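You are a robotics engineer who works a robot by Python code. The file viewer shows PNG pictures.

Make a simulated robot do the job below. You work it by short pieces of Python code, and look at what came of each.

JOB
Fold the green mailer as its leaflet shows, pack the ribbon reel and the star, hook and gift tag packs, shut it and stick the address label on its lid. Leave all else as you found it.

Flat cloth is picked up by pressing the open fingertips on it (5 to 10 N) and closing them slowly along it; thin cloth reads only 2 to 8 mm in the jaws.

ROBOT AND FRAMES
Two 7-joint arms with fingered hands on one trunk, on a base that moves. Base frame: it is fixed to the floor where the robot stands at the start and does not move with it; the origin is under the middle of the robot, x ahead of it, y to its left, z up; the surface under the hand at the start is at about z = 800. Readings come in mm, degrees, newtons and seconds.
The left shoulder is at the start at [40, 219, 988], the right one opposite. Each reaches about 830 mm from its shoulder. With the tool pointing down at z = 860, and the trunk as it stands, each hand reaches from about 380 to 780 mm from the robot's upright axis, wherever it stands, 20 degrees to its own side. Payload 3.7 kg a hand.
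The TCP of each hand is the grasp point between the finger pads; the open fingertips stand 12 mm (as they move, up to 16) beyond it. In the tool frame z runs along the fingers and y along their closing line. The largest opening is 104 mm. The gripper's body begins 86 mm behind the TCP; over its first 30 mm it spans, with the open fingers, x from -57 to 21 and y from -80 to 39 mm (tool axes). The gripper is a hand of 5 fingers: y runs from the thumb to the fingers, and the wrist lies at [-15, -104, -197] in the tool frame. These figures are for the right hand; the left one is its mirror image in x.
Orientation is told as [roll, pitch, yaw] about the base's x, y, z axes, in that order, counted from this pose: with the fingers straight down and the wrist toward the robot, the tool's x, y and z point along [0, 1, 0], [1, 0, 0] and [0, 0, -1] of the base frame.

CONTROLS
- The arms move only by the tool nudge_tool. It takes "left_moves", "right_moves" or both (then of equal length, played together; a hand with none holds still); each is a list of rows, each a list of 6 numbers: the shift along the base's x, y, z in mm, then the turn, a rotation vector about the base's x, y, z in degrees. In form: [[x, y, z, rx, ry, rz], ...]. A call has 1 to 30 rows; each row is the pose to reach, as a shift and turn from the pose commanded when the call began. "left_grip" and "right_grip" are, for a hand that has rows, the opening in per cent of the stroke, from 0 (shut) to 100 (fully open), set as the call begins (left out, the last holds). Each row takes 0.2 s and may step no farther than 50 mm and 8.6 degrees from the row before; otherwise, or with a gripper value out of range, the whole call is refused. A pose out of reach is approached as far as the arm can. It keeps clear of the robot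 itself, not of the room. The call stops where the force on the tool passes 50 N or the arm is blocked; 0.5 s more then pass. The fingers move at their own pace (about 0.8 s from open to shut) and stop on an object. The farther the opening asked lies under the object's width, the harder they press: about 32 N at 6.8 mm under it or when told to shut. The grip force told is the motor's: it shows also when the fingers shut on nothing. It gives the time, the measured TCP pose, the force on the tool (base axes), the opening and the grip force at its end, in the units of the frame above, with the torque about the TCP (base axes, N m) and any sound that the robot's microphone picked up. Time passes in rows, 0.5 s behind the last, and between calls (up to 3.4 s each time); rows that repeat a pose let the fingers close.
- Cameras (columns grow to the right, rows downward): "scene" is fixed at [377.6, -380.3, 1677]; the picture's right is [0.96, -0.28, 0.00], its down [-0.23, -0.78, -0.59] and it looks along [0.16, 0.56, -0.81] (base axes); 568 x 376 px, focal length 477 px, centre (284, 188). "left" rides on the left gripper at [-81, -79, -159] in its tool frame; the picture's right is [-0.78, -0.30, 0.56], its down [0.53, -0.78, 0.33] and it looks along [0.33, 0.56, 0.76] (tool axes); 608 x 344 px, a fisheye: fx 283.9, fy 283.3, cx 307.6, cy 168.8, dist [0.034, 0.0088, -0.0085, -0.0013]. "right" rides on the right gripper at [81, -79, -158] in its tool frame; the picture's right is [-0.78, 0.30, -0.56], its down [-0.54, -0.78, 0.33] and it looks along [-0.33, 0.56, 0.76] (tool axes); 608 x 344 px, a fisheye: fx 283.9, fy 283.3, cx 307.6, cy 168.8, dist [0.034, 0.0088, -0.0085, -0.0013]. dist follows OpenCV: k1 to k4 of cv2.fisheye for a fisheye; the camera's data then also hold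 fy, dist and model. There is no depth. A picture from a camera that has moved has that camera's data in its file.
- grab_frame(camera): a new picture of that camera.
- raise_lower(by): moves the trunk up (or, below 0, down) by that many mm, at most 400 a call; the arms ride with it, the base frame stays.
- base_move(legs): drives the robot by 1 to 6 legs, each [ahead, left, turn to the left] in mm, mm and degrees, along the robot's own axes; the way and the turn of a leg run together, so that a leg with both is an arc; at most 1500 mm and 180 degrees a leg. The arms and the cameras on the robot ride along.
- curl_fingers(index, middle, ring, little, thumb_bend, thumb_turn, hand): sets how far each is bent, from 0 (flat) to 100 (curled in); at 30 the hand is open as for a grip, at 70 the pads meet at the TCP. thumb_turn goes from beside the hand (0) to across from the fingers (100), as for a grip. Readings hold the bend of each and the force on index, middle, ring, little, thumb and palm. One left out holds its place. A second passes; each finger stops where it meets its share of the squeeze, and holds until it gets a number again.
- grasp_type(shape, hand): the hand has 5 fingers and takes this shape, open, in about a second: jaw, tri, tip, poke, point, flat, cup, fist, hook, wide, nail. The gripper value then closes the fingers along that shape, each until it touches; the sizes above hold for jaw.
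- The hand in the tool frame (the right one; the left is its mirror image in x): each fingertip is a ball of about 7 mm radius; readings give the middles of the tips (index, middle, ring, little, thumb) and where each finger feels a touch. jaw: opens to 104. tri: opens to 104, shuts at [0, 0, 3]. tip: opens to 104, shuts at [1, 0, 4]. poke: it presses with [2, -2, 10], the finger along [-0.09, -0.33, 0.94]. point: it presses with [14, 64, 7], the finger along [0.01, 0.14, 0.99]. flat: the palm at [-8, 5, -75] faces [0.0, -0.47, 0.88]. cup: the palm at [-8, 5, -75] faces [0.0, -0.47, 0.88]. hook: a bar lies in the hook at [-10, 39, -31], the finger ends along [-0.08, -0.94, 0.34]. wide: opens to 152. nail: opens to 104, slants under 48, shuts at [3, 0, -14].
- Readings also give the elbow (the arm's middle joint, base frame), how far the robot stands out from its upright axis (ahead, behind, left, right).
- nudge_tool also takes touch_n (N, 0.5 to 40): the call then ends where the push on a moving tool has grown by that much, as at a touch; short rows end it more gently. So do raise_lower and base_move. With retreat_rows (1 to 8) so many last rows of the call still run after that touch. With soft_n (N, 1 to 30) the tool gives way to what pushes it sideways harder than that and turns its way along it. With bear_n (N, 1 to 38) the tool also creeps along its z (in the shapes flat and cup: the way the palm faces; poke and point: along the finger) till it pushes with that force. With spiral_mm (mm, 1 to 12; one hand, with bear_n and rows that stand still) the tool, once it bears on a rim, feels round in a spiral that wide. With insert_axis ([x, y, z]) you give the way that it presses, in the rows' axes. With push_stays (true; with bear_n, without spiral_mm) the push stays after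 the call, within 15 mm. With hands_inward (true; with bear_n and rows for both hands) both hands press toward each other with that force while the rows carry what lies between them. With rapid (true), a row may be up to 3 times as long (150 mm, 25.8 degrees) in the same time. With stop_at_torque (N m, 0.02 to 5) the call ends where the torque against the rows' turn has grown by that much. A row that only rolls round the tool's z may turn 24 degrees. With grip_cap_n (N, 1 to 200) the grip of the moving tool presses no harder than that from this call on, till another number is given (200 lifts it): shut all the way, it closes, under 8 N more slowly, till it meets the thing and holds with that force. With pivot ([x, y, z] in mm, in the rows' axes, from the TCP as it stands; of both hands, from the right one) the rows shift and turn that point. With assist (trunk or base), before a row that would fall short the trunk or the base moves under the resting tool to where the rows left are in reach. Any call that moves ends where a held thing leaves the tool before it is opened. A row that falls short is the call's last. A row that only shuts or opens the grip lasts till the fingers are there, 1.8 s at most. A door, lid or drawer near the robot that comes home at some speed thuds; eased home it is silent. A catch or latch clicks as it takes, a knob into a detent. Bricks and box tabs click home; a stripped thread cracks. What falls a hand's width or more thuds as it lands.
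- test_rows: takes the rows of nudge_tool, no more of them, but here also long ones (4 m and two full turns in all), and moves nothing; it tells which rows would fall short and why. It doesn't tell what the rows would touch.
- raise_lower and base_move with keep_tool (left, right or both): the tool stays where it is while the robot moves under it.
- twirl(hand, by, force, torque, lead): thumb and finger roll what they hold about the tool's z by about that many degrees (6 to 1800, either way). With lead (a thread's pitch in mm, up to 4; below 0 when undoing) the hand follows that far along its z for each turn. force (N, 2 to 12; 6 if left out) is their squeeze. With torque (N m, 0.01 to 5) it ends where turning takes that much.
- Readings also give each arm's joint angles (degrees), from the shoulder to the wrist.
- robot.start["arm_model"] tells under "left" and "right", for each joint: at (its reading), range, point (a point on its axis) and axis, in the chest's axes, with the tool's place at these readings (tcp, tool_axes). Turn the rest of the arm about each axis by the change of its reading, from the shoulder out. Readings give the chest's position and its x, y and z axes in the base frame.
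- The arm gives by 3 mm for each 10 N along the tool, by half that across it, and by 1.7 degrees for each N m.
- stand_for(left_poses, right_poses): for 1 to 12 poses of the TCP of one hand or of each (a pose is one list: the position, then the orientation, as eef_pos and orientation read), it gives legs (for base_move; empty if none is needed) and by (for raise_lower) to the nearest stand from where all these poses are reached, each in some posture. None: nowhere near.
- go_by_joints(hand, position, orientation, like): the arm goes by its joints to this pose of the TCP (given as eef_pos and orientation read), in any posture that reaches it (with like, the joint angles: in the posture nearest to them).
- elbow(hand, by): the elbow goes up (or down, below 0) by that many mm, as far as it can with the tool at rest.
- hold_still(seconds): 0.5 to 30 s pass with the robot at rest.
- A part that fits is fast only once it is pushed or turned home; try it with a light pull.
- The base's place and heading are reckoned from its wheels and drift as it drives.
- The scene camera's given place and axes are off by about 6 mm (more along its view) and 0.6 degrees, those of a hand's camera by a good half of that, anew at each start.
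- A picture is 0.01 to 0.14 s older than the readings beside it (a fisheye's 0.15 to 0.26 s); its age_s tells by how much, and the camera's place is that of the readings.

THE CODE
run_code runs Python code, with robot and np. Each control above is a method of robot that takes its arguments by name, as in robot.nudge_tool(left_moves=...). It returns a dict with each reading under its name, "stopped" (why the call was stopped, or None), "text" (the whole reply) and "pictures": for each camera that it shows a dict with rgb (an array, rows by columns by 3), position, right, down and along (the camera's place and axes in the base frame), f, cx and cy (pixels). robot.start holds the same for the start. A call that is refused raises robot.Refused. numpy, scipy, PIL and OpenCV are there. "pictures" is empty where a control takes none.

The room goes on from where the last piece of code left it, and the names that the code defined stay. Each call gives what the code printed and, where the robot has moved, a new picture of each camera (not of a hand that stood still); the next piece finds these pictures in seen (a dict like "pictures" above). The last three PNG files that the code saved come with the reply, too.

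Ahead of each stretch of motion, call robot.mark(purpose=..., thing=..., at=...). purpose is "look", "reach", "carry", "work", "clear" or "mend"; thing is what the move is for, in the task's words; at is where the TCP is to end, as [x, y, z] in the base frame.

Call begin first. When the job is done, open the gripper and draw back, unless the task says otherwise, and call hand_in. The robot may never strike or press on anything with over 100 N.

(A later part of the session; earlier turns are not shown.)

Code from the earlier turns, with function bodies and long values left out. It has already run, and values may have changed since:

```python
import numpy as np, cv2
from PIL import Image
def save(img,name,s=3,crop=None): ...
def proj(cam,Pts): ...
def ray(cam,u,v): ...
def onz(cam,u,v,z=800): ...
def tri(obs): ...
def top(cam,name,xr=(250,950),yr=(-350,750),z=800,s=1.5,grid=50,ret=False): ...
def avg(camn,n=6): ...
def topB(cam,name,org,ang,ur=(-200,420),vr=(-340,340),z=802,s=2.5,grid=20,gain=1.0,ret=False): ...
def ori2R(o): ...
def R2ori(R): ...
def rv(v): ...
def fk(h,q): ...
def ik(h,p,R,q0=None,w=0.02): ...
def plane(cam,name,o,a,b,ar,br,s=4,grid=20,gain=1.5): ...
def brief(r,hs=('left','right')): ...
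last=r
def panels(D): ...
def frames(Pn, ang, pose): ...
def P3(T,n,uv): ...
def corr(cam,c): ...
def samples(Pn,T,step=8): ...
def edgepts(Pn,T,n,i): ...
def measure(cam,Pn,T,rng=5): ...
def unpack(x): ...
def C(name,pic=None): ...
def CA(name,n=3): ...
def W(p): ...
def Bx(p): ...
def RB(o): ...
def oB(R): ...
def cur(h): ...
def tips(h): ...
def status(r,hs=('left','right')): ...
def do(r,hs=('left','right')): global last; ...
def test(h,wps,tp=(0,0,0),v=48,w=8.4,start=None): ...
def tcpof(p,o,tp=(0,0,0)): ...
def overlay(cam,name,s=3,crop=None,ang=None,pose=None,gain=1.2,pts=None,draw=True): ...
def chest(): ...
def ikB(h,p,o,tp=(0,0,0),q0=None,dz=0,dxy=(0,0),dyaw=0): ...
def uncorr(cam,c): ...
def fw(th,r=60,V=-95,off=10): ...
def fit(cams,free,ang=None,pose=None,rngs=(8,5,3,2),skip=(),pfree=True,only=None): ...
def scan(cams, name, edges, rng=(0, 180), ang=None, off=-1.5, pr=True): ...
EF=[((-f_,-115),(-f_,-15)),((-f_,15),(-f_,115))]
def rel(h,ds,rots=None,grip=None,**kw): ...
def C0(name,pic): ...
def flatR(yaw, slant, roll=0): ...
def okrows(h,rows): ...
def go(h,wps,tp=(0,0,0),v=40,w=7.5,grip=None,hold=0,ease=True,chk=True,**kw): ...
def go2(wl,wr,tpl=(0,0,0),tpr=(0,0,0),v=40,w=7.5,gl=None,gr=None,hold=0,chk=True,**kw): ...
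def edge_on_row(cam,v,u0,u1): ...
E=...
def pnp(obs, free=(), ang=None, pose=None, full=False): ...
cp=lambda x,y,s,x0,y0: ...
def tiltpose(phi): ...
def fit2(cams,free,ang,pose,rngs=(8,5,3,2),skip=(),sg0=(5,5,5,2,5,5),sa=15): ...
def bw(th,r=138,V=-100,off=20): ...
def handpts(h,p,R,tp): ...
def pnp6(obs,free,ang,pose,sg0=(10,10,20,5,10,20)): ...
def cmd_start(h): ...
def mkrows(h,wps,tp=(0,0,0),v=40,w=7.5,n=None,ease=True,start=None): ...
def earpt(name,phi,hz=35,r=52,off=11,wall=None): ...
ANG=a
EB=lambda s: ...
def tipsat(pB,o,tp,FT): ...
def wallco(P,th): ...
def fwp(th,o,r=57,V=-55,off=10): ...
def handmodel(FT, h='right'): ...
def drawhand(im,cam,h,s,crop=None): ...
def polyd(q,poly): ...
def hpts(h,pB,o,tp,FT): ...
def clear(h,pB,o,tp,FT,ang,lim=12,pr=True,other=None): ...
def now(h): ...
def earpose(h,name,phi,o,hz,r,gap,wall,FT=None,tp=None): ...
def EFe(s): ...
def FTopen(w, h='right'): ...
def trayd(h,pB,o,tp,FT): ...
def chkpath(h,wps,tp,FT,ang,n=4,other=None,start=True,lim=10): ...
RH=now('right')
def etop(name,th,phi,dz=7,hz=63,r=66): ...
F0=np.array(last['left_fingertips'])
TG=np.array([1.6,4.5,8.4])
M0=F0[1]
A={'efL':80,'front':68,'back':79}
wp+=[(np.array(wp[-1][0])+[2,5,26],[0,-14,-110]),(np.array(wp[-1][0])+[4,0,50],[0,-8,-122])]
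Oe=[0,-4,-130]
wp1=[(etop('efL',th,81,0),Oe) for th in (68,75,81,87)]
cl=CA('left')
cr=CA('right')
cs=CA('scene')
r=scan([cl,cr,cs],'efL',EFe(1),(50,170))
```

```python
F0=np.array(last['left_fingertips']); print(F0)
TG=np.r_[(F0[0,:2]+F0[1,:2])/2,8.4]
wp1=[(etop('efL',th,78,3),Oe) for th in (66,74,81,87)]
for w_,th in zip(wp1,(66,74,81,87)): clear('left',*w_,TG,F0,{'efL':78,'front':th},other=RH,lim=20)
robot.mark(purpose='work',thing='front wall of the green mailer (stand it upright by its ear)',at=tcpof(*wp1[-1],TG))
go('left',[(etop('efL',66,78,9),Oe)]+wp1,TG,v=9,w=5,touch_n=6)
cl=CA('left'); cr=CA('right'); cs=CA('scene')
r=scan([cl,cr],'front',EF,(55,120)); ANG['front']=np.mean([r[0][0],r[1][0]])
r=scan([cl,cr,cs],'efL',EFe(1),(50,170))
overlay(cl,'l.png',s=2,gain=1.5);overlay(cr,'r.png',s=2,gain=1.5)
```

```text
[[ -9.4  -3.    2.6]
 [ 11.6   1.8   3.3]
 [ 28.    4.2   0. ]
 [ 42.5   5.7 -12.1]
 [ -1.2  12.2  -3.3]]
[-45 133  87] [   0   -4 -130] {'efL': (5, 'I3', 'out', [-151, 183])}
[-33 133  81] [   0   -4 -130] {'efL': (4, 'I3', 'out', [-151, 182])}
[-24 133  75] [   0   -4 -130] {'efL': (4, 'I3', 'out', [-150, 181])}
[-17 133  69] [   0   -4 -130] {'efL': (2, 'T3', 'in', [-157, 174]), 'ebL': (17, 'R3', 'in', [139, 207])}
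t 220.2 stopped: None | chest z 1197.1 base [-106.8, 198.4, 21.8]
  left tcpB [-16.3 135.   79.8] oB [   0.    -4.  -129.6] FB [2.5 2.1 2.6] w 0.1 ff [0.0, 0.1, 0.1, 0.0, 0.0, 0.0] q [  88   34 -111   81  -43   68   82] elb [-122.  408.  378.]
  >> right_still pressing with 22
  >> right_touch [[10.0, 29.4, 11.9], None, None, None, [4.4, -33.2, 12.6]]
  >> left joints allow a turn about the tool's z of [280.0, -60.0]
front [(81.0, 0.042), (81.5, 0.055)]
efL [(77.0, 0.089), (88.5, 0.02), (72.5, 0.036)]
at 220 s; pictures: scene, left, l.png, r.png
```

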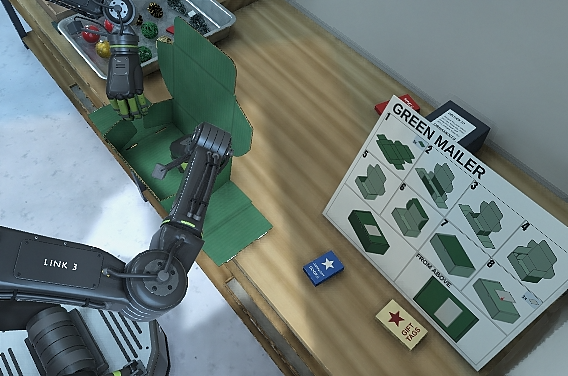

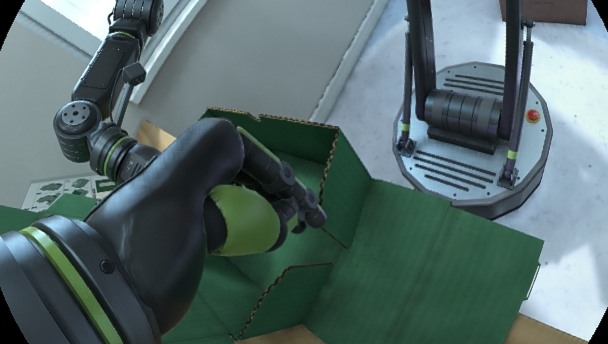

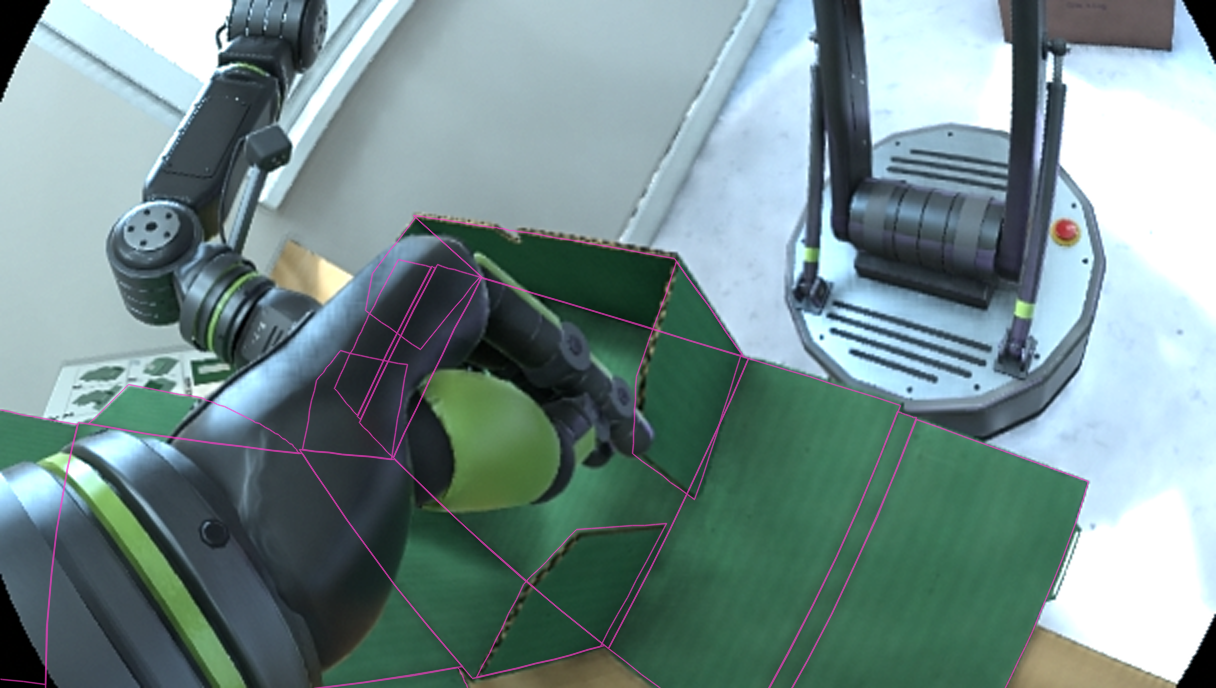

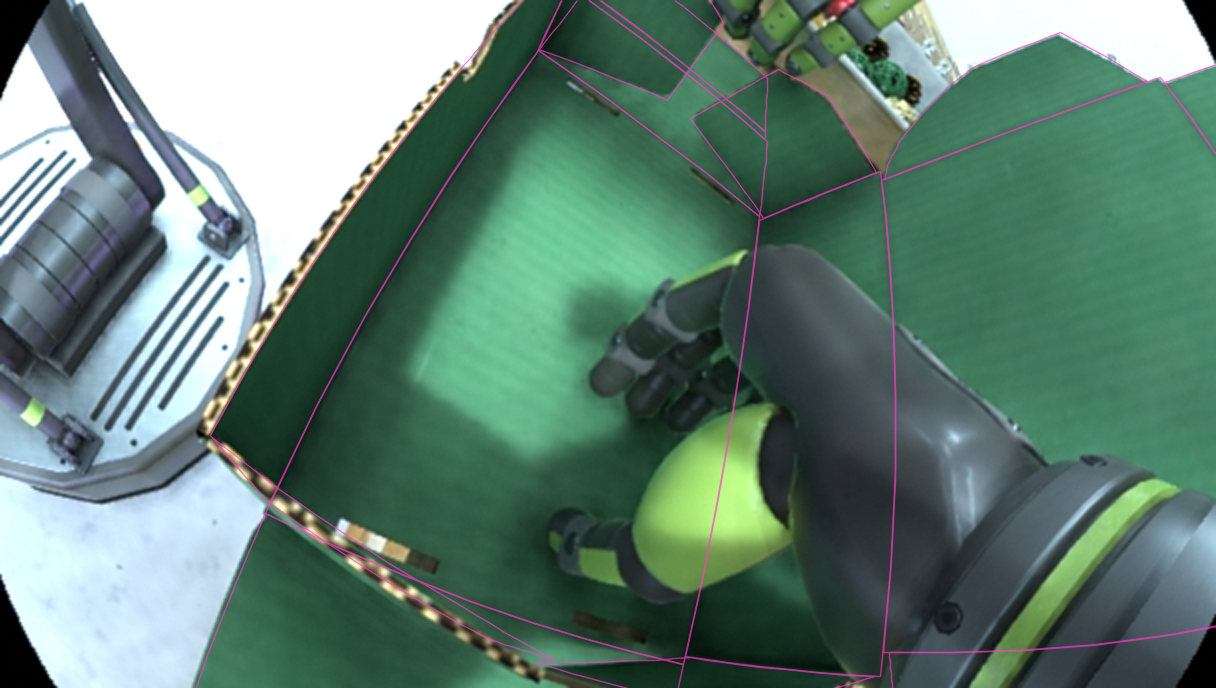

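```python
ANG.update(efL=78,front=81,back=79)
print('edge',Bx(E).round())
dv=lambda a: np.array([np.cos(np.radians(a)),np.sin(np.radians(a))]); nv=lambda a: np.array([np.sin(np.radians(a)),-np.cos(np.radians(a))])
def chain(a):
    H0=np.array([120.8,-1.5]); H1=H0+76.7*dv(a[0]); H2=H1+8.5*dv(a[0]+a[1]); return [H0,H1,H2,H2+74*dv(sum(a))]
def onin(a,e,off=9): return chain(a)[2]+e*dv(sum(a))+off*nv(sum(a))
def onout(so,r,off=9): return chain([so,0,0])[0]+r*dv(so)+off*nv(so)
def hand2d(th,pit,w):
    F=FTopen(w,'left'); P,r,nm=hpts('left',[0,th[0],th[1]],[0,pit,-90],F[4],F); k=[i for i,n in enumerate(nm) if n[0] in 'IMT' or n=='palmM']
    return P[k,1:],r[k],[nm[i] for i in k]
def sim2d(path,a0=(0,0,0),amax=None,mu=0.33,draw='sim.png',nst=14):
    a=np.array(a0,float); am=a.copy() if amax is None else np.array(amax,float); k=1.65; tiles=[]; Pp=None
    for (t0,p0,w0),(t1,p1,w1) in zip(path[:-1],path[1:]):
        for t in np.linspace(0,1,nst+1)[1:]:
            P,r,nm=hand2d(np.array(t0)*(1-t)+np.array(t1)*t,p0*(1-t)+p1*t,w0*(1-t)+w1*t); ap=a.copy(); Hp=chain(ap); dP=P-Pp if Pp is not None else P*0; Pp=P
            def cont(x):
                H=chain(x); out=[]
                for j in range(3):
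                    e=H[j+1]-H[j]; s=np.clip((P-H[j])@e/(e@e),0,1); d=P-(H[j]+s[:,None]*e); L=np.linalg.norm(d,axis=1); i=np.argmax(r+1.5-L); out.append((r[i]+1.5-L[i],i,s[i],d[i]/L[i],j))
                return out
            Fn=[0,0,0]
            for it in range(2):
                c0=cont(a)
                def En(x):
                    H=chain(x); el=np.where(x>am,0.5*(0.52*am)**2+0.26*(x*x-am*am),0.5*(x-0.48*am)**2)
                    e=k*(el.sum()+9.5*np.sqrt((x-ap)**2+1e-3).sum())*np.pi/180+0.058*((H[1][1]+H[0][1])/2)+0.062*(H[2][1]+H[3][1])/2
                    e+=sum(2.0*max(0,c[0])**2 for c in cont(x))+5*max(0,x[0]-91)**2+5*max(0,-x[0])**2+(max(0,x[1]-100)**2+max(0,x[2]-100)**2)
                    for (pen,i,s,n,j),f in zip(c0,Fn):
                        if f>0:
                            rel_=dP[i]-((H[j]*(1-s)+H[j+1]*s)-(Hp[j]*(1-s)+Hp[j+1]*s)); e+=mu*f*np.sqrt((rel_@[n[1],-n[0]])**2+1e-3)
                    return e
                a=minimize(En,a,method='Nelder-Mead',options=dict(xatol=.02,fatol=1e-4,initial_simplex=a+np.vstack([np.zeros(3),np.eye(3)]))).x
                Fn=[4*max(0,c[0]) for c in cont(a)]
            am=np.maximum(am,a)
        print(np.round(t1),p1,w1,'->',a.round(),'abs',round(a.sum()),[(nm[c[1]],'seg%d'%c[4],round(c[2],2),round(4*c[0],1)) for c in cont(a) if c[0]>0.01])
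        im=np.full((300,330,3),255,np.uint8); f=lambda q:(int(q[0]-10),int(250-q[1]))
        cv2.line(im,f((10,0)),f((121,0)),(0,150,0),3); cv2.line(im,f((118,3)),f((118,81)),(150,150,0),1)
        for q,rr in zip(P,r): cv2.circle(im,f(q),int(rr),(120,120,120),1)
        H=chain(a)
        for j in range(3): cv2.line(im,f(H[j]),f(H[j+1]),(0,150,0),3)
        tiles.append(im)
    while len(tiles)%4: tiles.append(tiles[0]*0+255)
    Image.fromarray(np.vstack([np.hstack(tiles[i:i+4]) for i in range(0,len(tiles),4)])).save(draw); return a,am
from scipy.optimize import minimize
w=48
path=[((302,-15),-45,w),((271,-14),-45,w),(onin((18,0,0),62),-45,w),(onin((38,7,4),58),-45,w),(onin((50,15,11),56),-47,w),(onin((58,26,19),55),-50,w),(onin((62,42,33),54),-54,w),
      (onin((72,38,28),25),-54,w),(onin((80,36,26),-2),-52,w),(onout(88,62),-45,w),(onout(90,55),-30,w),(onout(90,50),-12,w),(onout(90,45),2,w),(onout(90,42),0,30),(onout(90,42),0,12)]
sim2d(path);
```

```text
edge [[ -29. -138.   -3.]
 [ -26.  -80.   -3.]
 [ -25.  -36.   -3.]
 [ -24.    0.   -3.]
 [ -23.   33.   -3.]
 [ -22.   66.   -3.]
 [ -23.   62.   -3.]
 [ -29.  -71.   -3.]
 [ -32. -163.   -3.]
 [ -33. -237.   -3.]
 [ -36. -303.   -3.]]
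[271 -14] -45 48 -> [1. 0. 0.] abs 1 [('T3', 'seg2', np.float64(1.0), np.float64(0.2))]
[264.  35.] -45 48 -> [17.  3.  1.] abs 21 [('T3', 'seg2', np.float64(1.0), np.float64(0.2))]
[232.  90.] -45 48 -> [37.  8.  5.] abs 50 [('T3', 'seg2', np.float64(0.79), np.float64(0.4))]
[196. 117.] -47 48 -> [51. 14. 10.] abs 75 [('T3', 'seg2', np.float64(0.75), np.float64(0.4))]
[159. 128.] -50 48 -> [62. 21. 16.] abs 99 [('T3', 'seg2', np.float64(0.71), np.float64(0.5))]
[121. 118.] -54 48 -> [68. 36. 29.] abs 133 [('T3', 'seg2', np.float64(0.63), np.float64(0.8))]
[129. 103.] -54 48 -> [68. 41. 32.] abs 141 [('T3', 'seg2', np.float64(0.4), np.float64(1.4))]
[138.  88.] -52 48 -> [59. 59. 43.] abs 160 [('T3', 'seg2', np.float64(0.31), np.float64(2.2))]
[132.  60.] -45 48 -> [39. 78. 67.] abs 184 [('T3', 'seg2', np.float64(0.59), np.float64(1.7))]
[130.  54.] -30 48 -> [35. 80. 71.] abs 186 [('T3', 'seg2', np.float64(0.67), np.float64(1.5))]
[130.  48.] -12 48 -> [33. 82. 74.] abs 189 [('T3', 'seg2', np.float64(0.69), np.float64(1.5))]
[130.  44.] 2 48 -> [31. 84. 77.] abs 191 [('T3', 'seg2', np.float64(0.71), np.float64(1.5))]
[130.  40.] 0 30 -> [29. 85. 78.] abs 193 [('T3', 'seg2', np.float64(0.73), np.float64(1.5))]
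[130.  40.] 0 12 -> [29. 85. 78.] abs 192 [('T3', 'seg2', np.float64(0.73), np.float64(1.2))]
at 220 s; pictures: sim.png
```

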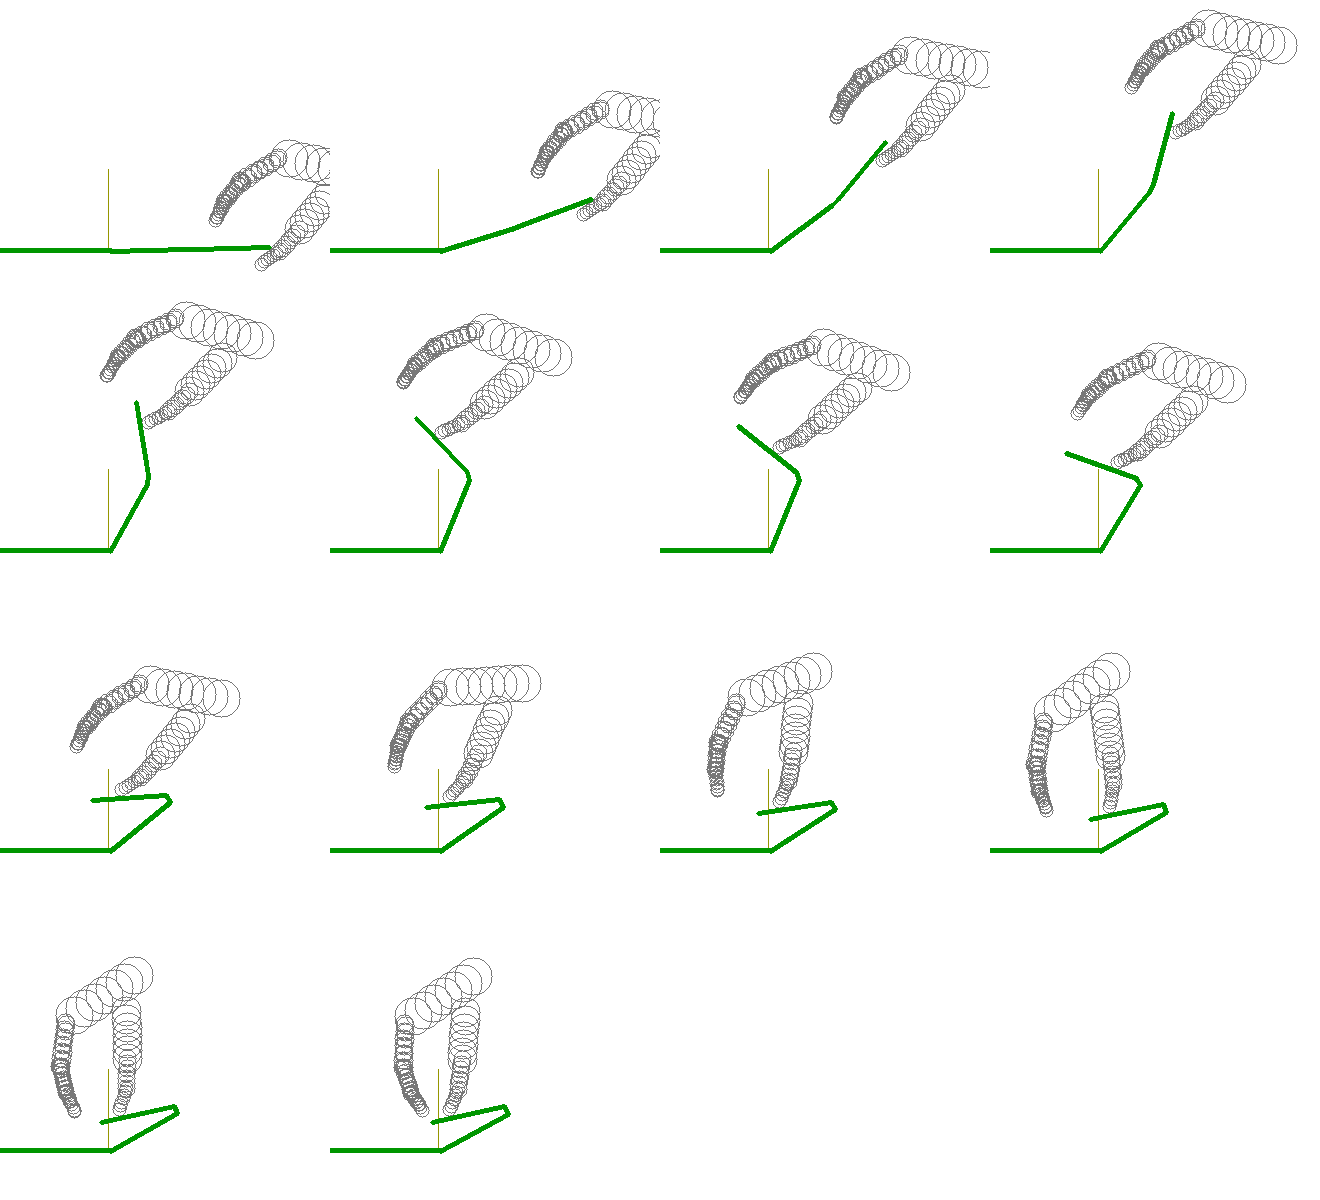

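```python
def thumbfrom(ft,pit,w):
    F=FTopen(w,'left'); P=tipsat([0,ft[0],ft[1]],[0,pit,-90],F[1],F); return P[4,1:]
def both(a,e,w,offt=9):
    ft=onin(a,e,8.5); best=min(((abs((thumbfrom(ft,p_,w)-chain(a)[0])@nv(a[0])-offt),p_) for p_ in np.arange(-62,1,0.5)))
    return (thumbfrom(ft,best[1],w),best[1],w)
w=62
st1=[((302,-15),-45,w),((271,-14),-45,w),(onin((18,0,0),62),-45,w),(onin((38,7,4),58),-45,w),(onin((50,15,11),56),-45,w),(onin((60,21,16),55),-45,w)]
st2=[((225,110),-45,w),((272,85),-45,w),((282,52),-45,w)]+[(thumbfrom(onin(a,55,8.5),-47,w),-47,w) for a in ((44,18,14),(56,20,15),(64,30,24),(68,42,34))]
st3=[both(a,e,w) for a,e in (((76,48,40),55),((86,52,44),55),((90,60,50),56))]
st4=[((134,44),-12,w),((130,42),-6,44),((137,40),0,44),((130,40),0,28),((138,39),0,28),((130.5,39),0,11)]
path=st1+st2+st3+st4
sim2d(path,nst=10);
```

```text
[271 -14] -45 62 -> [2. 0. 0.] abs 2 [('T2', 'seg2', np.float64(1.0), np.float64(0.5))]
[264.  35.] -45 62 -> [18.  3.  1.] abs 22 [('T3', 'seg2', np.float64(1.0), np.float64(0.2))]
[232.  90.] -45 62 -> [36.  9.  7.] abs 52 [('T3', 'seg2', np.float64(0.79), np.float64(0.4))]
[196. 117.] -45 62 -> [51. 14. 11.] abs 75 [('T3', 'seg2', np.float64(0.75), np.float64(0.4))]
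[163. 129.] -45 62 -> [62. 19. 14.] abs 95 [('T3', 'seg2', np.float64(0.73), np.float64(0.5))]
[225 110] -45 62 -> [35. 18. 14.] abs 67 []
[272  85] -45 62 -> [34. 17. 14.] abs 64 []
[282  52] -45 62 -> [29. 15. 13.] abs 56 [('I3', 'seg2', np.float64(0.96), np.float64(0.1))]
[255.  55.] -47 62 -> [29. 14. 13.] abs 56 []
[227.  70.] -47 62 -> [28. 14. 12.] abs 55 []
[189.  73.] -47 62 -> [47. 14. 12.] abs 74 [('T3', 'seg2', np.float64(0.19), np.float64(0.6))]
[161.  62.] -47 62 -> [64. 13. 11.] abs 89 [('T3', 'seg0', np.float64(0.97), np.float64(1.3)), ('I1', 'seg2', np.float64(1.0), np.float64(0.2))]
[144.  55.] -40.0 62 -> [75.  7.  6.] abs 88 [('T3', 'seg0', np.float64(0.79), np.float64(4.9)), ('I1', 'seg2', np.float64(1.0), np.float64(11.4))]
[134.  53.] -27.5 62 -> [84.  8. 12.] abs 103 [('T3', 'seg0', np.float64(0.73), np.float64(8.1)), ('I1', 'seg2', np.float64(1.0), np.float64(22.4))]
[130.  40.] -22.5 62 -> [ 86. -17.  50.] abs 118 [('T3', 'seg0', np.float64(0.55), np.float64(11.9)), ('M1', 'seg2', np.float64(0.93), np.float64(30.2))]
[134  44] -12 62 -> [87. 10. 29.] abs 126 [('I1', 'seg2', np.float64(0.95), np.float64(30.2))]
[130  42] -6 44 -> [85. 13. 37.] abs 135 [('T3', 'seg0', np.float64(0.58), np.float64(13.8)), ('T1', 'seg1', np.float64(1.0), np.float64(1.3)), ('I1', 'seg2', np.float64(0.92), np.float64(30.7))]
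[137  40] 0 44 -> [82. 22. 40.] abs 143 [('T2', 'seg0', np.float64(1.0), np.float64(1.9)), ('T1', 'seg1', np.float64(1.0), np.float64(9.3)), ('I1', 'seg2', np.float64(0.92), np.float64(30.6))]
[130  40] 0 28 -> [86. 19. 36.] abs 141 [('T3', 'seg0', np.float64(0.55), np.float64(12.0)), ('T1', 'seg1', np.float64(1.0), np.float64(3.8)), ('M1', 'seg2', np.float64(0.82), np.float64(31.3))]
[138  39] 0 28 -> [80. 22. 39.] abs 141 [('T1', 'seg1', np.float64(1.0), np.float64(3.4)), ('I1', 'seg2', np.float64(0.84), np.float64(31.3))]
[130.  39.] 0 11 -> [84. 16. 39.] abs 139 [('T3', 'seg0', np.float64(0.54), np.float64(15.6)), ('T1', 'seg1', np.float64(1.0), np.float64(1.9)), ('I1', 'seg2', np.float64(0.77), np.float64(32.2))]
at 220 s; pictures: sim.png
```

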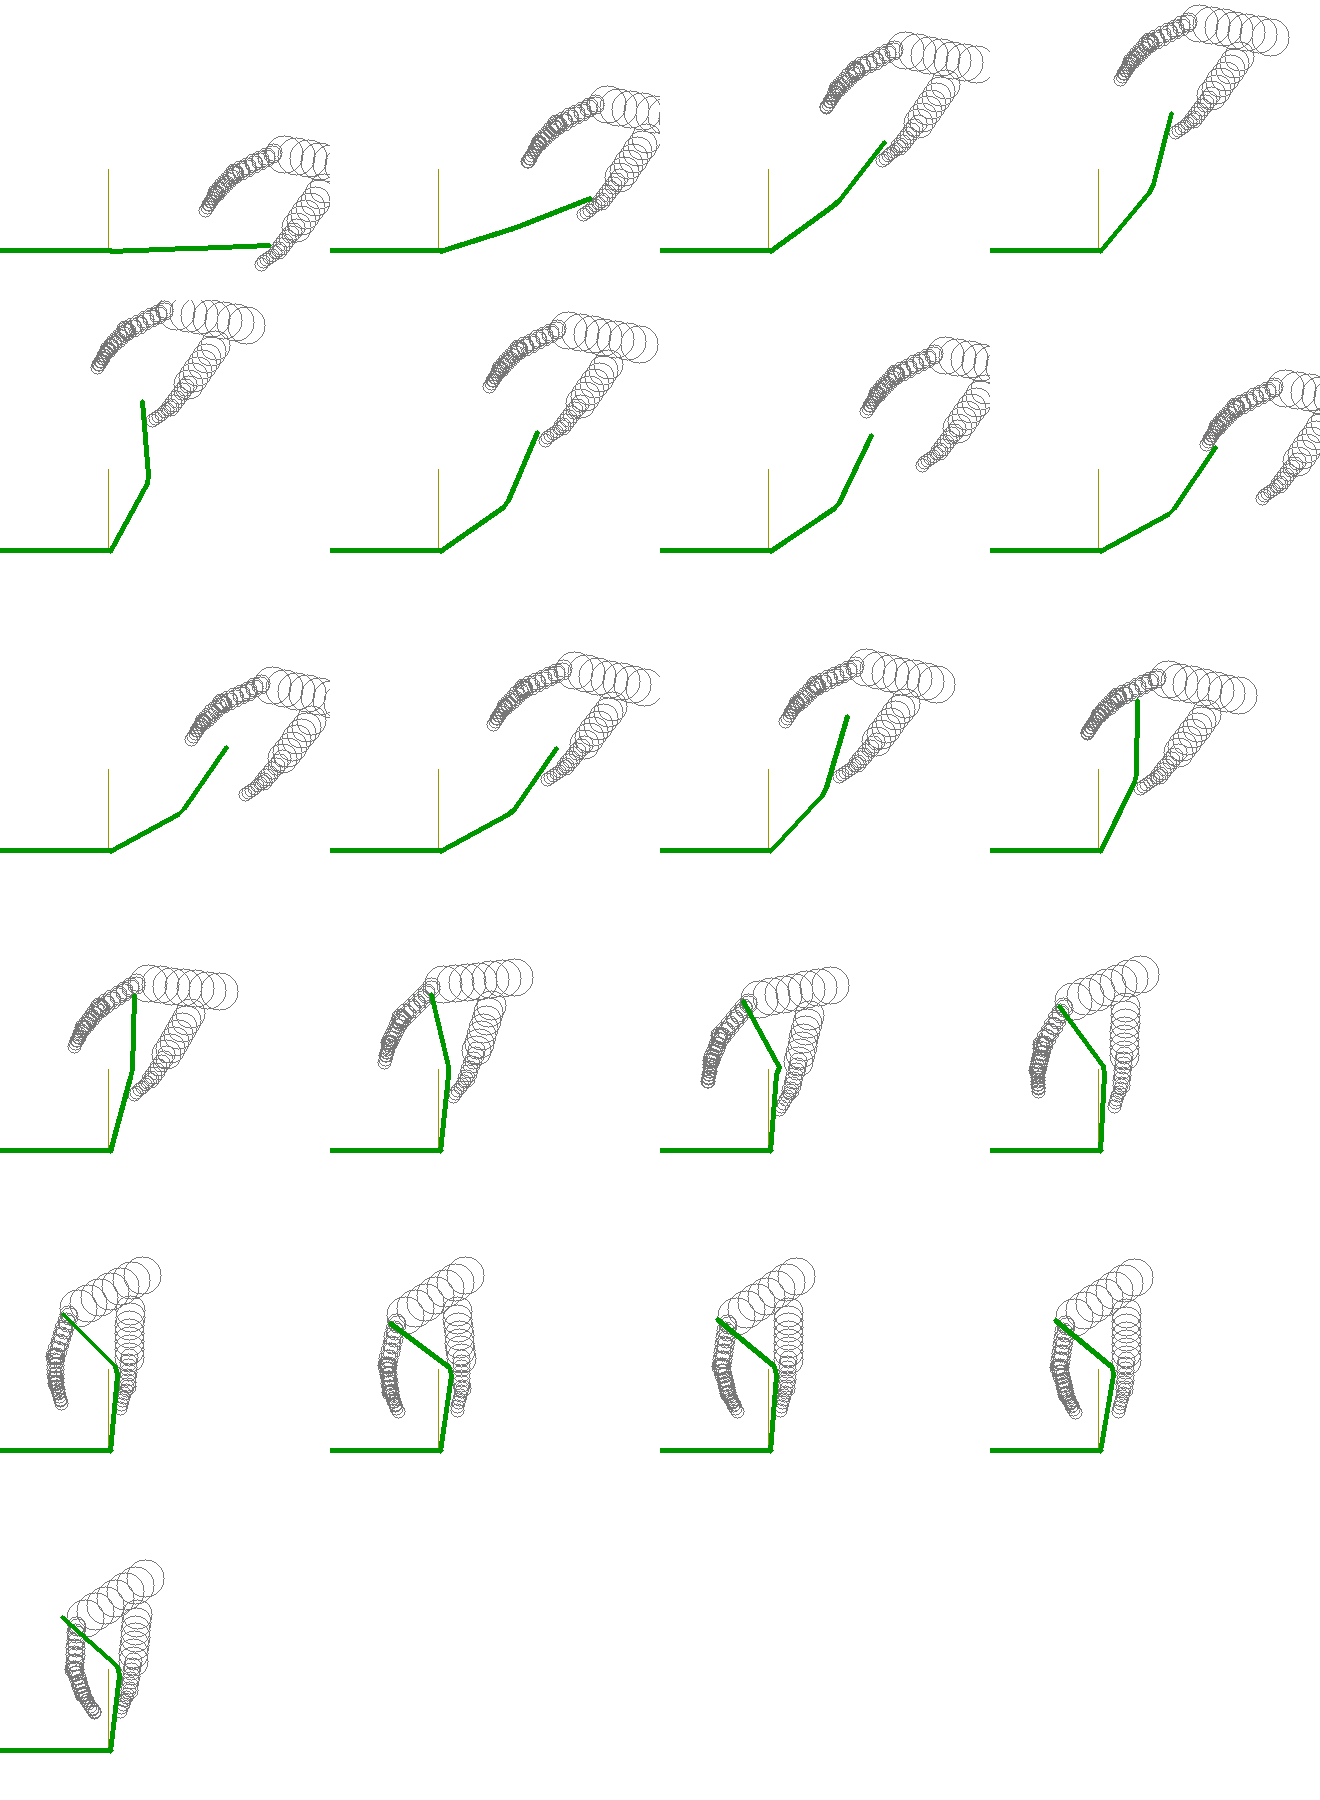

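```python
st1=[((302,-15),-45,w),((271,-14),-45,w),(onin((18,0,0),62),-45,w),(onin((38,7,4),58),-45,w),(onin((50,15,11),56),-45,w),(onin((60,21,16),55),-45,w),(onin((67,33,26),55),-45,w)]
st2=[((200,118),-45,w),((275,98),-45,w),((278,58),-45,w)]+[(thumbfrom(onin(a,52,8.5),-47,w),-47,w) for a in ((52,25,20),(62,30,24),(68,42,34))]
st3=[both(a,e,w) for a,e in (((76,48,40),55),((86,52,44),55),((90,60,50),56))]
st4=[((134,44),-12,w),((130,42),-6,44),((137,40),0,44),((130,40),0,28),((138,39),0,28),((130.5,39),0,11)]
path=st1+st2+st3+st4
sim2d(path,nst=10);
```

```text
[271 -14] -45 62 -> [2. 0. 0.] abs 2 [('T2', 'seg2', np.float64(1.0), np.float64(0.5))]
[264.  35.] -45 62 -> [18.  3.  1.] abs 22 [('T3', 'seg2', np.float64(1.0), np.float64(0.2))]
[232.  90.] -45 62 -> [36.  9.  7.] abs 52 [('T3', 'seg2', np.float64(0.79), np.float64(0.4))]
[196. 117.] -45 62 -> [51. 14. 11.] abs 75 [('T3', 'seg2', np.float64(0.75), np.float64(0.4))]
[163. 129.] -45 62 -> [62. 19. 14.] abs 95 [('T3', 'seg2', np.float64(0.73), np.float64(0.5))]
[124. 127.] -45 62 -> [72. 28. 21.] abs 121 [('T3', 'seg2', np.float64(0.68), np.float64(0.7))]
[200 118] -45 62 -> [41. 23. 20.] abs 83 []
[275  98] -45 62 -> [40. 22. 19.] abs 80 []
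[278  58] -45 62 -> [39. 21. 18.] abs 78 []
[226.  65.] -47 62 -> [54. 22. 18.] abs 94 [('M3', 'seg2', np.float64(0.68), np.float64(0.5))]
[195.  70.] -47 62 -> [67. 25. 19.] abs 111 [('M3', 'seg2', np.float64(0.64), np.float64(0.5))]
[163.  60.] -47 62 -> [75. 36. 28.] abs 140 [('M3', 'seg2', np.float64(0.59), np.float64(0.9))]
[144.  55.] -40.0 62 -> [87. 42. 32.] abs 160 [('M3', 'seg2', np.float64(0.55), np.float64(1.0))]
[134.  53.] -27.5 62 -> [91. 50. 40.] abs 182 [('M3', 'seg2', np.float64(0.65), np.float64(1.0))]
[130.  40.] -22.5 62 -> [91. 59. 50.] abs 200 [('M3', 'seg2', np.float64(0.74), np.float64(1.0))]
[134  44] -12 62 -> [86. 65. 56.] abs 206 [('M3', 'seg2', np.float64(0.86), np.float64(1.0))]
[130  42] -6 44 -> [89. 69. 67.] abs 225 [('T3', 'seg0', np.float64(0.57), np.float64(2.6)), ('M3', 'seg2', np.float64(0.72), np.float64(1.4))]
[137  40] 0 44 -> [82. 78. 69.] abs 229 [('T2', 'seg0', np.float64(1.0), np.float64(0.2)), ('T2', 'seg1', np.float64(0.0), np.float64(0.2)), ('M3', 'seg2', np.float64(0.8), np.float64(1.2))]
[130  40] 0 28 -> [89. 78. 78.] abs 244 [('T3', 'seg0', np.float64(0.54), np.float64(3.5)), ('M3', 'seg2', np.float64(0.63), np.float64(1.7))]
[138  39] 0 28 -> [79. 82. 78.] abs 240 [('T2', 'seg0', np.float64(1.0), np.float64(0.5)), ('T2', 'seg1', np.float64(0.0), np.float64(0.5)), ('M3', 'seg2', np.float64(0.67), np.float64(1.6))]
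[130.  39.] 0 11 -> [87. 85. 93.] abs 265 [('T3', 'seg0', np.float64(0.53), np.float64(4.6)), ('M3', 'seg2', np.float64(0.53), np.float64(2.4))]
at 220 s; pictures: sim.png
```

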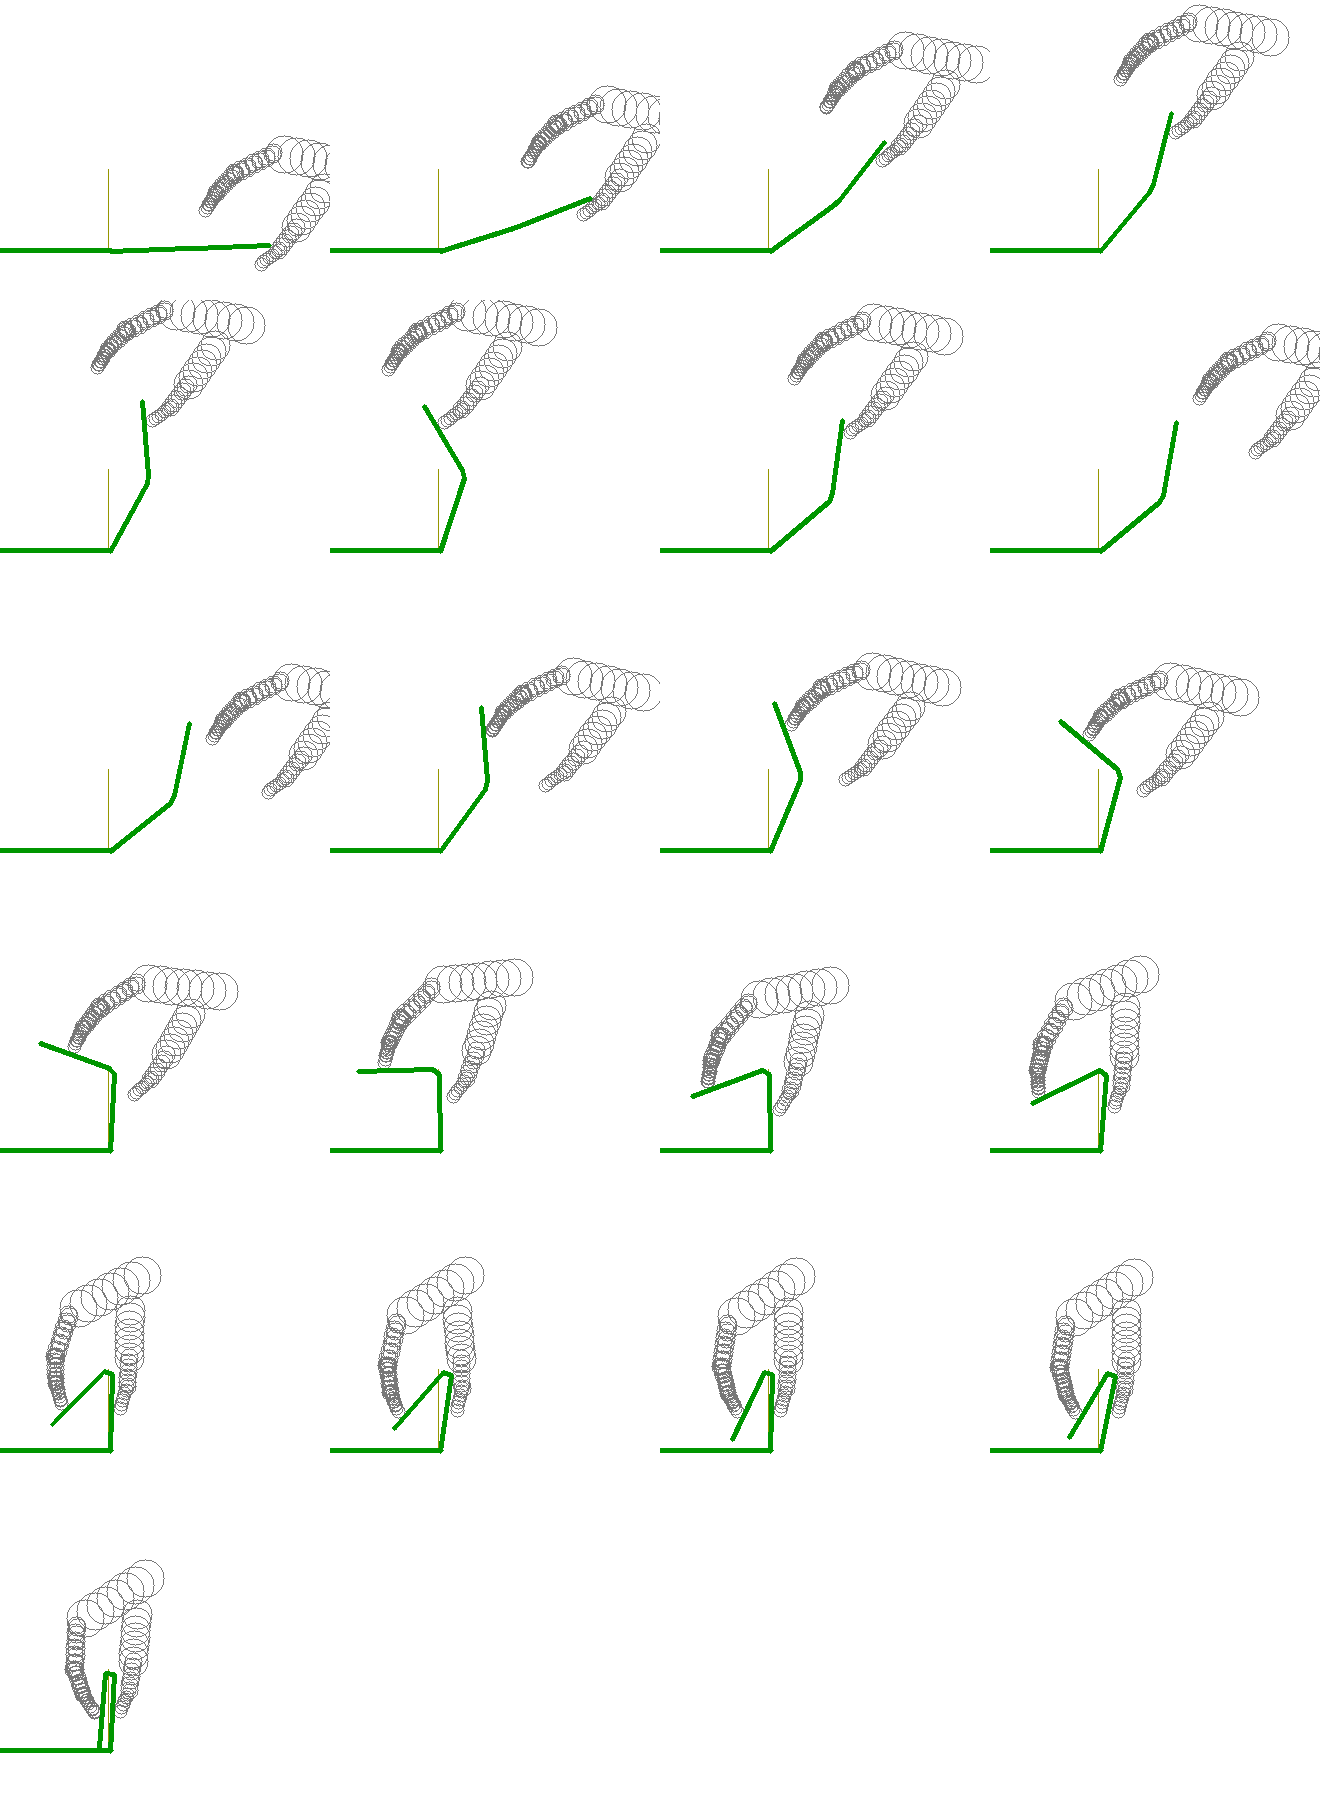

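```python
FW=FTopen(62,'left'); TT=FW[4]
wpA=[([-25,195,100],[0,-15,-112]),([-42,272,62],[0,-33,-92]),([-46,303,15],[0,-43,-84]),([-46,302,-15],[0,-45,-84])]
chkpath('left',wpA,TT,FW,{},other=RH,lim=14,start=False)
robot.mark(purpose='reach',thing='left side flap of the green mailer',at=tcpof(*wpA[-1],TT))
go('left',[([-17,142,104],[0,-7,-126])],v=30,ease=False)
go('left',wpA,TT,v=36,w=7.5,grip=41)
print(np.array(last['left_fingertips']),tips('left').round())
cl=CA('left'); cr=CA('right'); cs=CA('scene')
a,p=fit([cl,cr,cs],['back'],skip=('ebR','ebL','efR','efL','front'),rngs=(5,3,2)); ANG.update(back=a['back'])
scan([cl,cr],'front',EF,(55,120))
overlay(cl,'l.png',s=2,gain=1.5);overlay(cr,'r.png',s=2,gain=1.5)
```

```text
[-42 272  62] [  0 -33 -92] {}
[-46 303  15] [  0 -43 -84] {'table': (10, 'T3'), 'tray': (23, 'L3')}
[-46 302 -15] [  0 -45 -84] {'table': (-20, 'T3'), 'tray': (5, 'L3')}
t 220.9 stopped: None | chest z 1197.0 base [-106.8, 198.4, 21.8]
  left tcpB [-18.1 142.8 103.7] oB [  -0.2   -7.  -126.2] FB [ 0.6  0.1 -0.2] w 0.1 ff [0.0, 0.0, 0.1, 0.0, 0.0, 0.0] q [  90   38 -109   82  -41   69   84] elb [-133.  423.  386.]
  >> right_still pressing with 22
  >> right_touch [[9.9, 30.6, 11.9], None, None, None, [4.3, -32.7, 11.7]]
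  >> left joints allow a turn about the tool's z of [280.0, -60.0]
t 223.4 stopped: None | chest z 1199.8 base [-106.8, 198.4, 21.8]
  left tcpB [-45.6 276.8  15.2] oB [  0.1 -45.3 -84.1] FB [ 0.3 -0.3 -0.1] w 60.6 ff [0.0, 0.1, 0.0, 0.1, 0.0, 0.0] q [ 51  61 -97  68   4  71  45] elb [-255.  518.  286.]
  >> right_still pressing with 22
  >> right_touch [[9.7, 29.3, 12.7], None, None, None, [3.8, -33.7, 12.3]]
  >> left joints allow a turn about the tool's z of [250.0, -80.0]
[[ -5.5  38.4   4.3]
 [ 11.2  38.4   4.6]
 [ 27.9  39.    0.1]
 [ 41.8  40.6 -12. ]
 [  0.  -39.3   3.3]] [[-48. 246.  39.]
 [-31. 248.  39.]
 [-15. 252.  43.]
 [ -2. 261.  53.]
 [-48. 302. -15.]]
n [46, 28, 115] med 0.21 [323.4 354.9 803.   24.6] {'front': 81.0, 'back': 78.9, 'wR': 5.9, 'lid': -0.2, 'ebR': 78.0, 'ebL': 82.0, 'efR': 80.0, 'wL': -0.1, 'efL': 78.0}
front [(59.0, 0.003), (82.5, 0.062)]
at 223 s; pictures: scene, left, l.png, r.png
```

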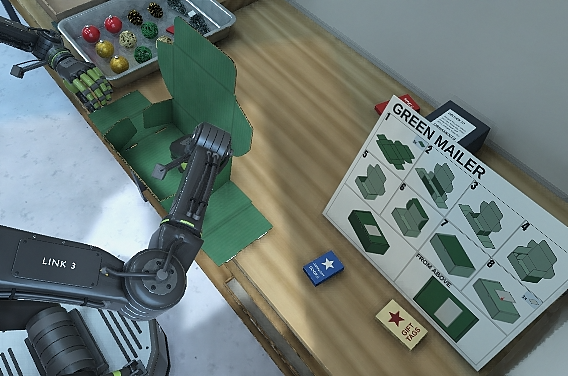

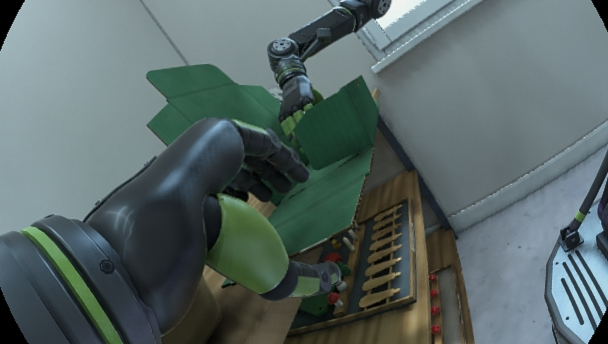

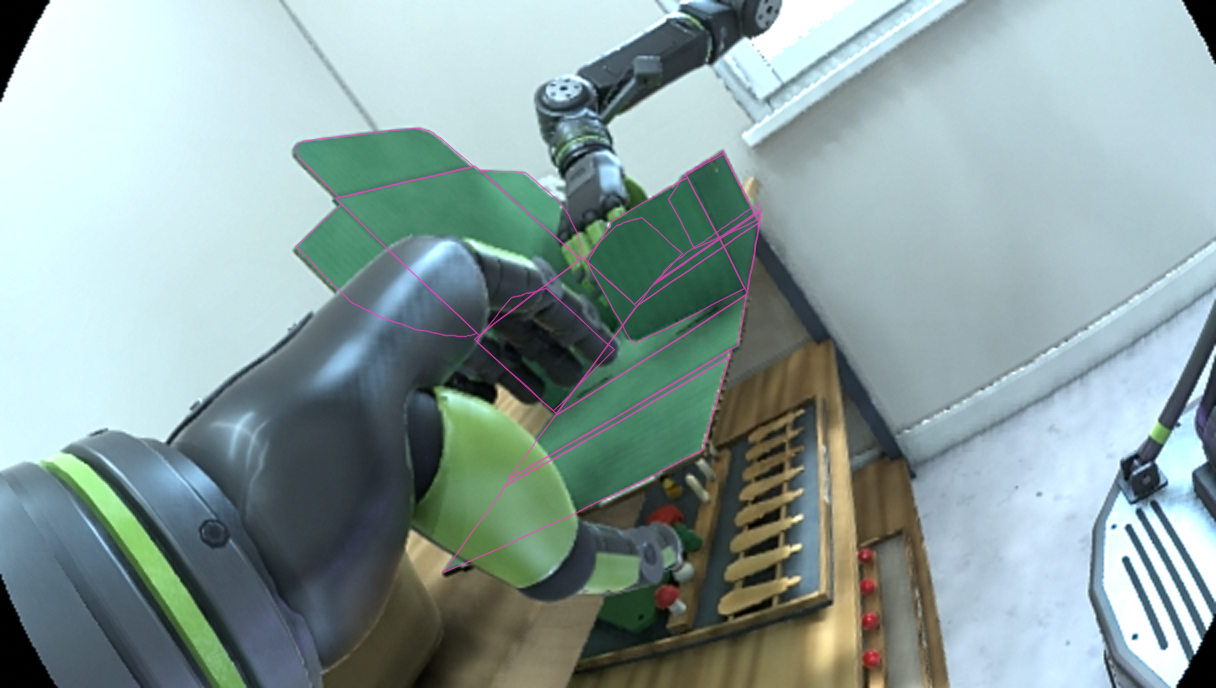

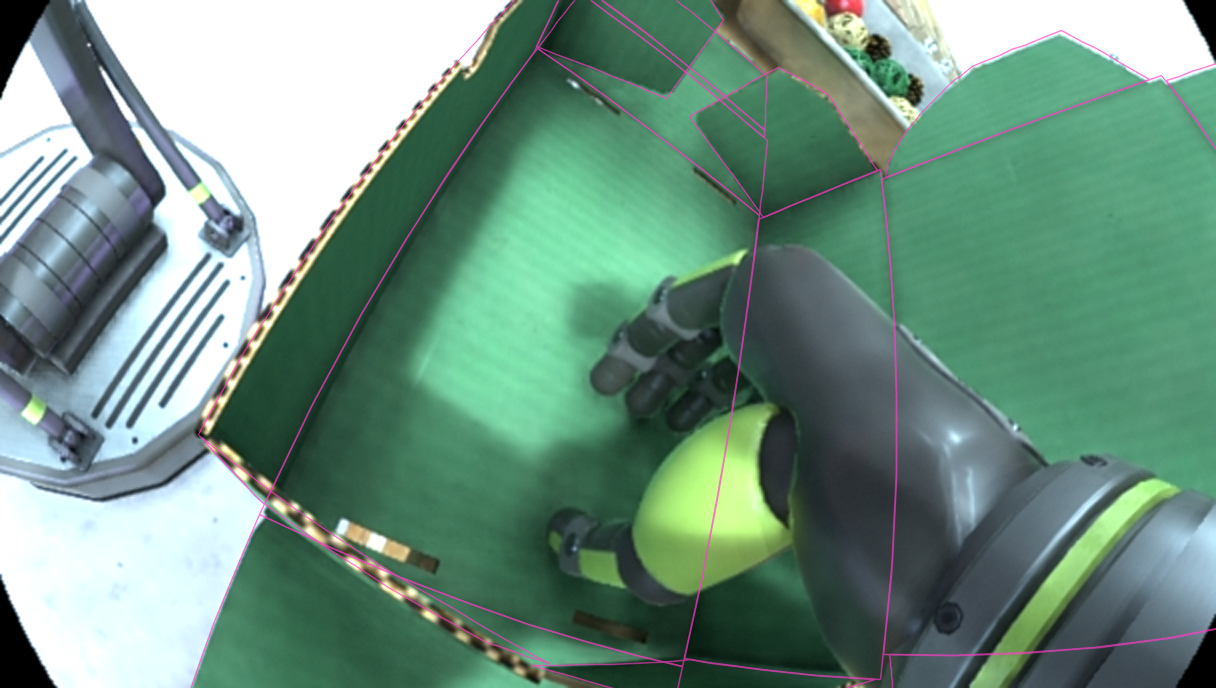

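```python
FW=np.array(last['left_fingertips']); TT=FW[4]
def side(s,U,vz,pit,yaw=90): return ([U,s*vz[0],vz[1]],[0,pit,-s*yaw])
wp=[side(1,-46,(270,-15),-45,84),side(1,-46,onin((18,0,0),61),-45,85),side(1,-42,onin((38,7,4),57),-45,87),side(1,-32,onin((50,15,11),55),-45,89),side(1,-22,onin((60,21,16),55),-45),side(1,-16,onin((67,33,26),55),-45)]
robot.mark(purpose='work',thing='left side wall of the green mailer',at=tcpof(*wp[-1],TT))
go('left',wp,TT,v=16,w=5)
cl=CA('left'); cr=CA('right'); cs=CA('scene')
A={**ANG,'soL':70,'ssL':29,'siL':22}
overlay(cl,'l.png',s=2,gain=1.5,ang=A);overlay(cr,'r.png',s=2,gain=1.5,ang=A);overlay(cs,'s.png',s=4,crop=(20,0,300,280),ang=A)
```

```text
t 227.5 stopped: None | chest z 1196.7 base [-106.8, 198.4, 21.8]
  left tcpB [-13.1 100.1 158.6] oB [ -0.1 -45.  -89.5] FB [0.3 0.6 0. ] w 62.4 ff [0.0, 0.1, 0.1, 0.1, 0.9, 0.0] q [ 72  55 -97  95  -3  44  69] elb [-206.  496.  331.]
  >> left_touch [None, None, None, None, [-0.7, -35.1, 8.7]]
  >> right_still pressing with 22
  >> right_touch [[10.1, 30.5, 12.2], None, None, None, [3.5, -32.7, 11.7]]
  >> left joints allow a turn about the tool's z of [360.0, -200.0]
at 227 s; pictures: scene, left, l.png, r.png, s.png
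```

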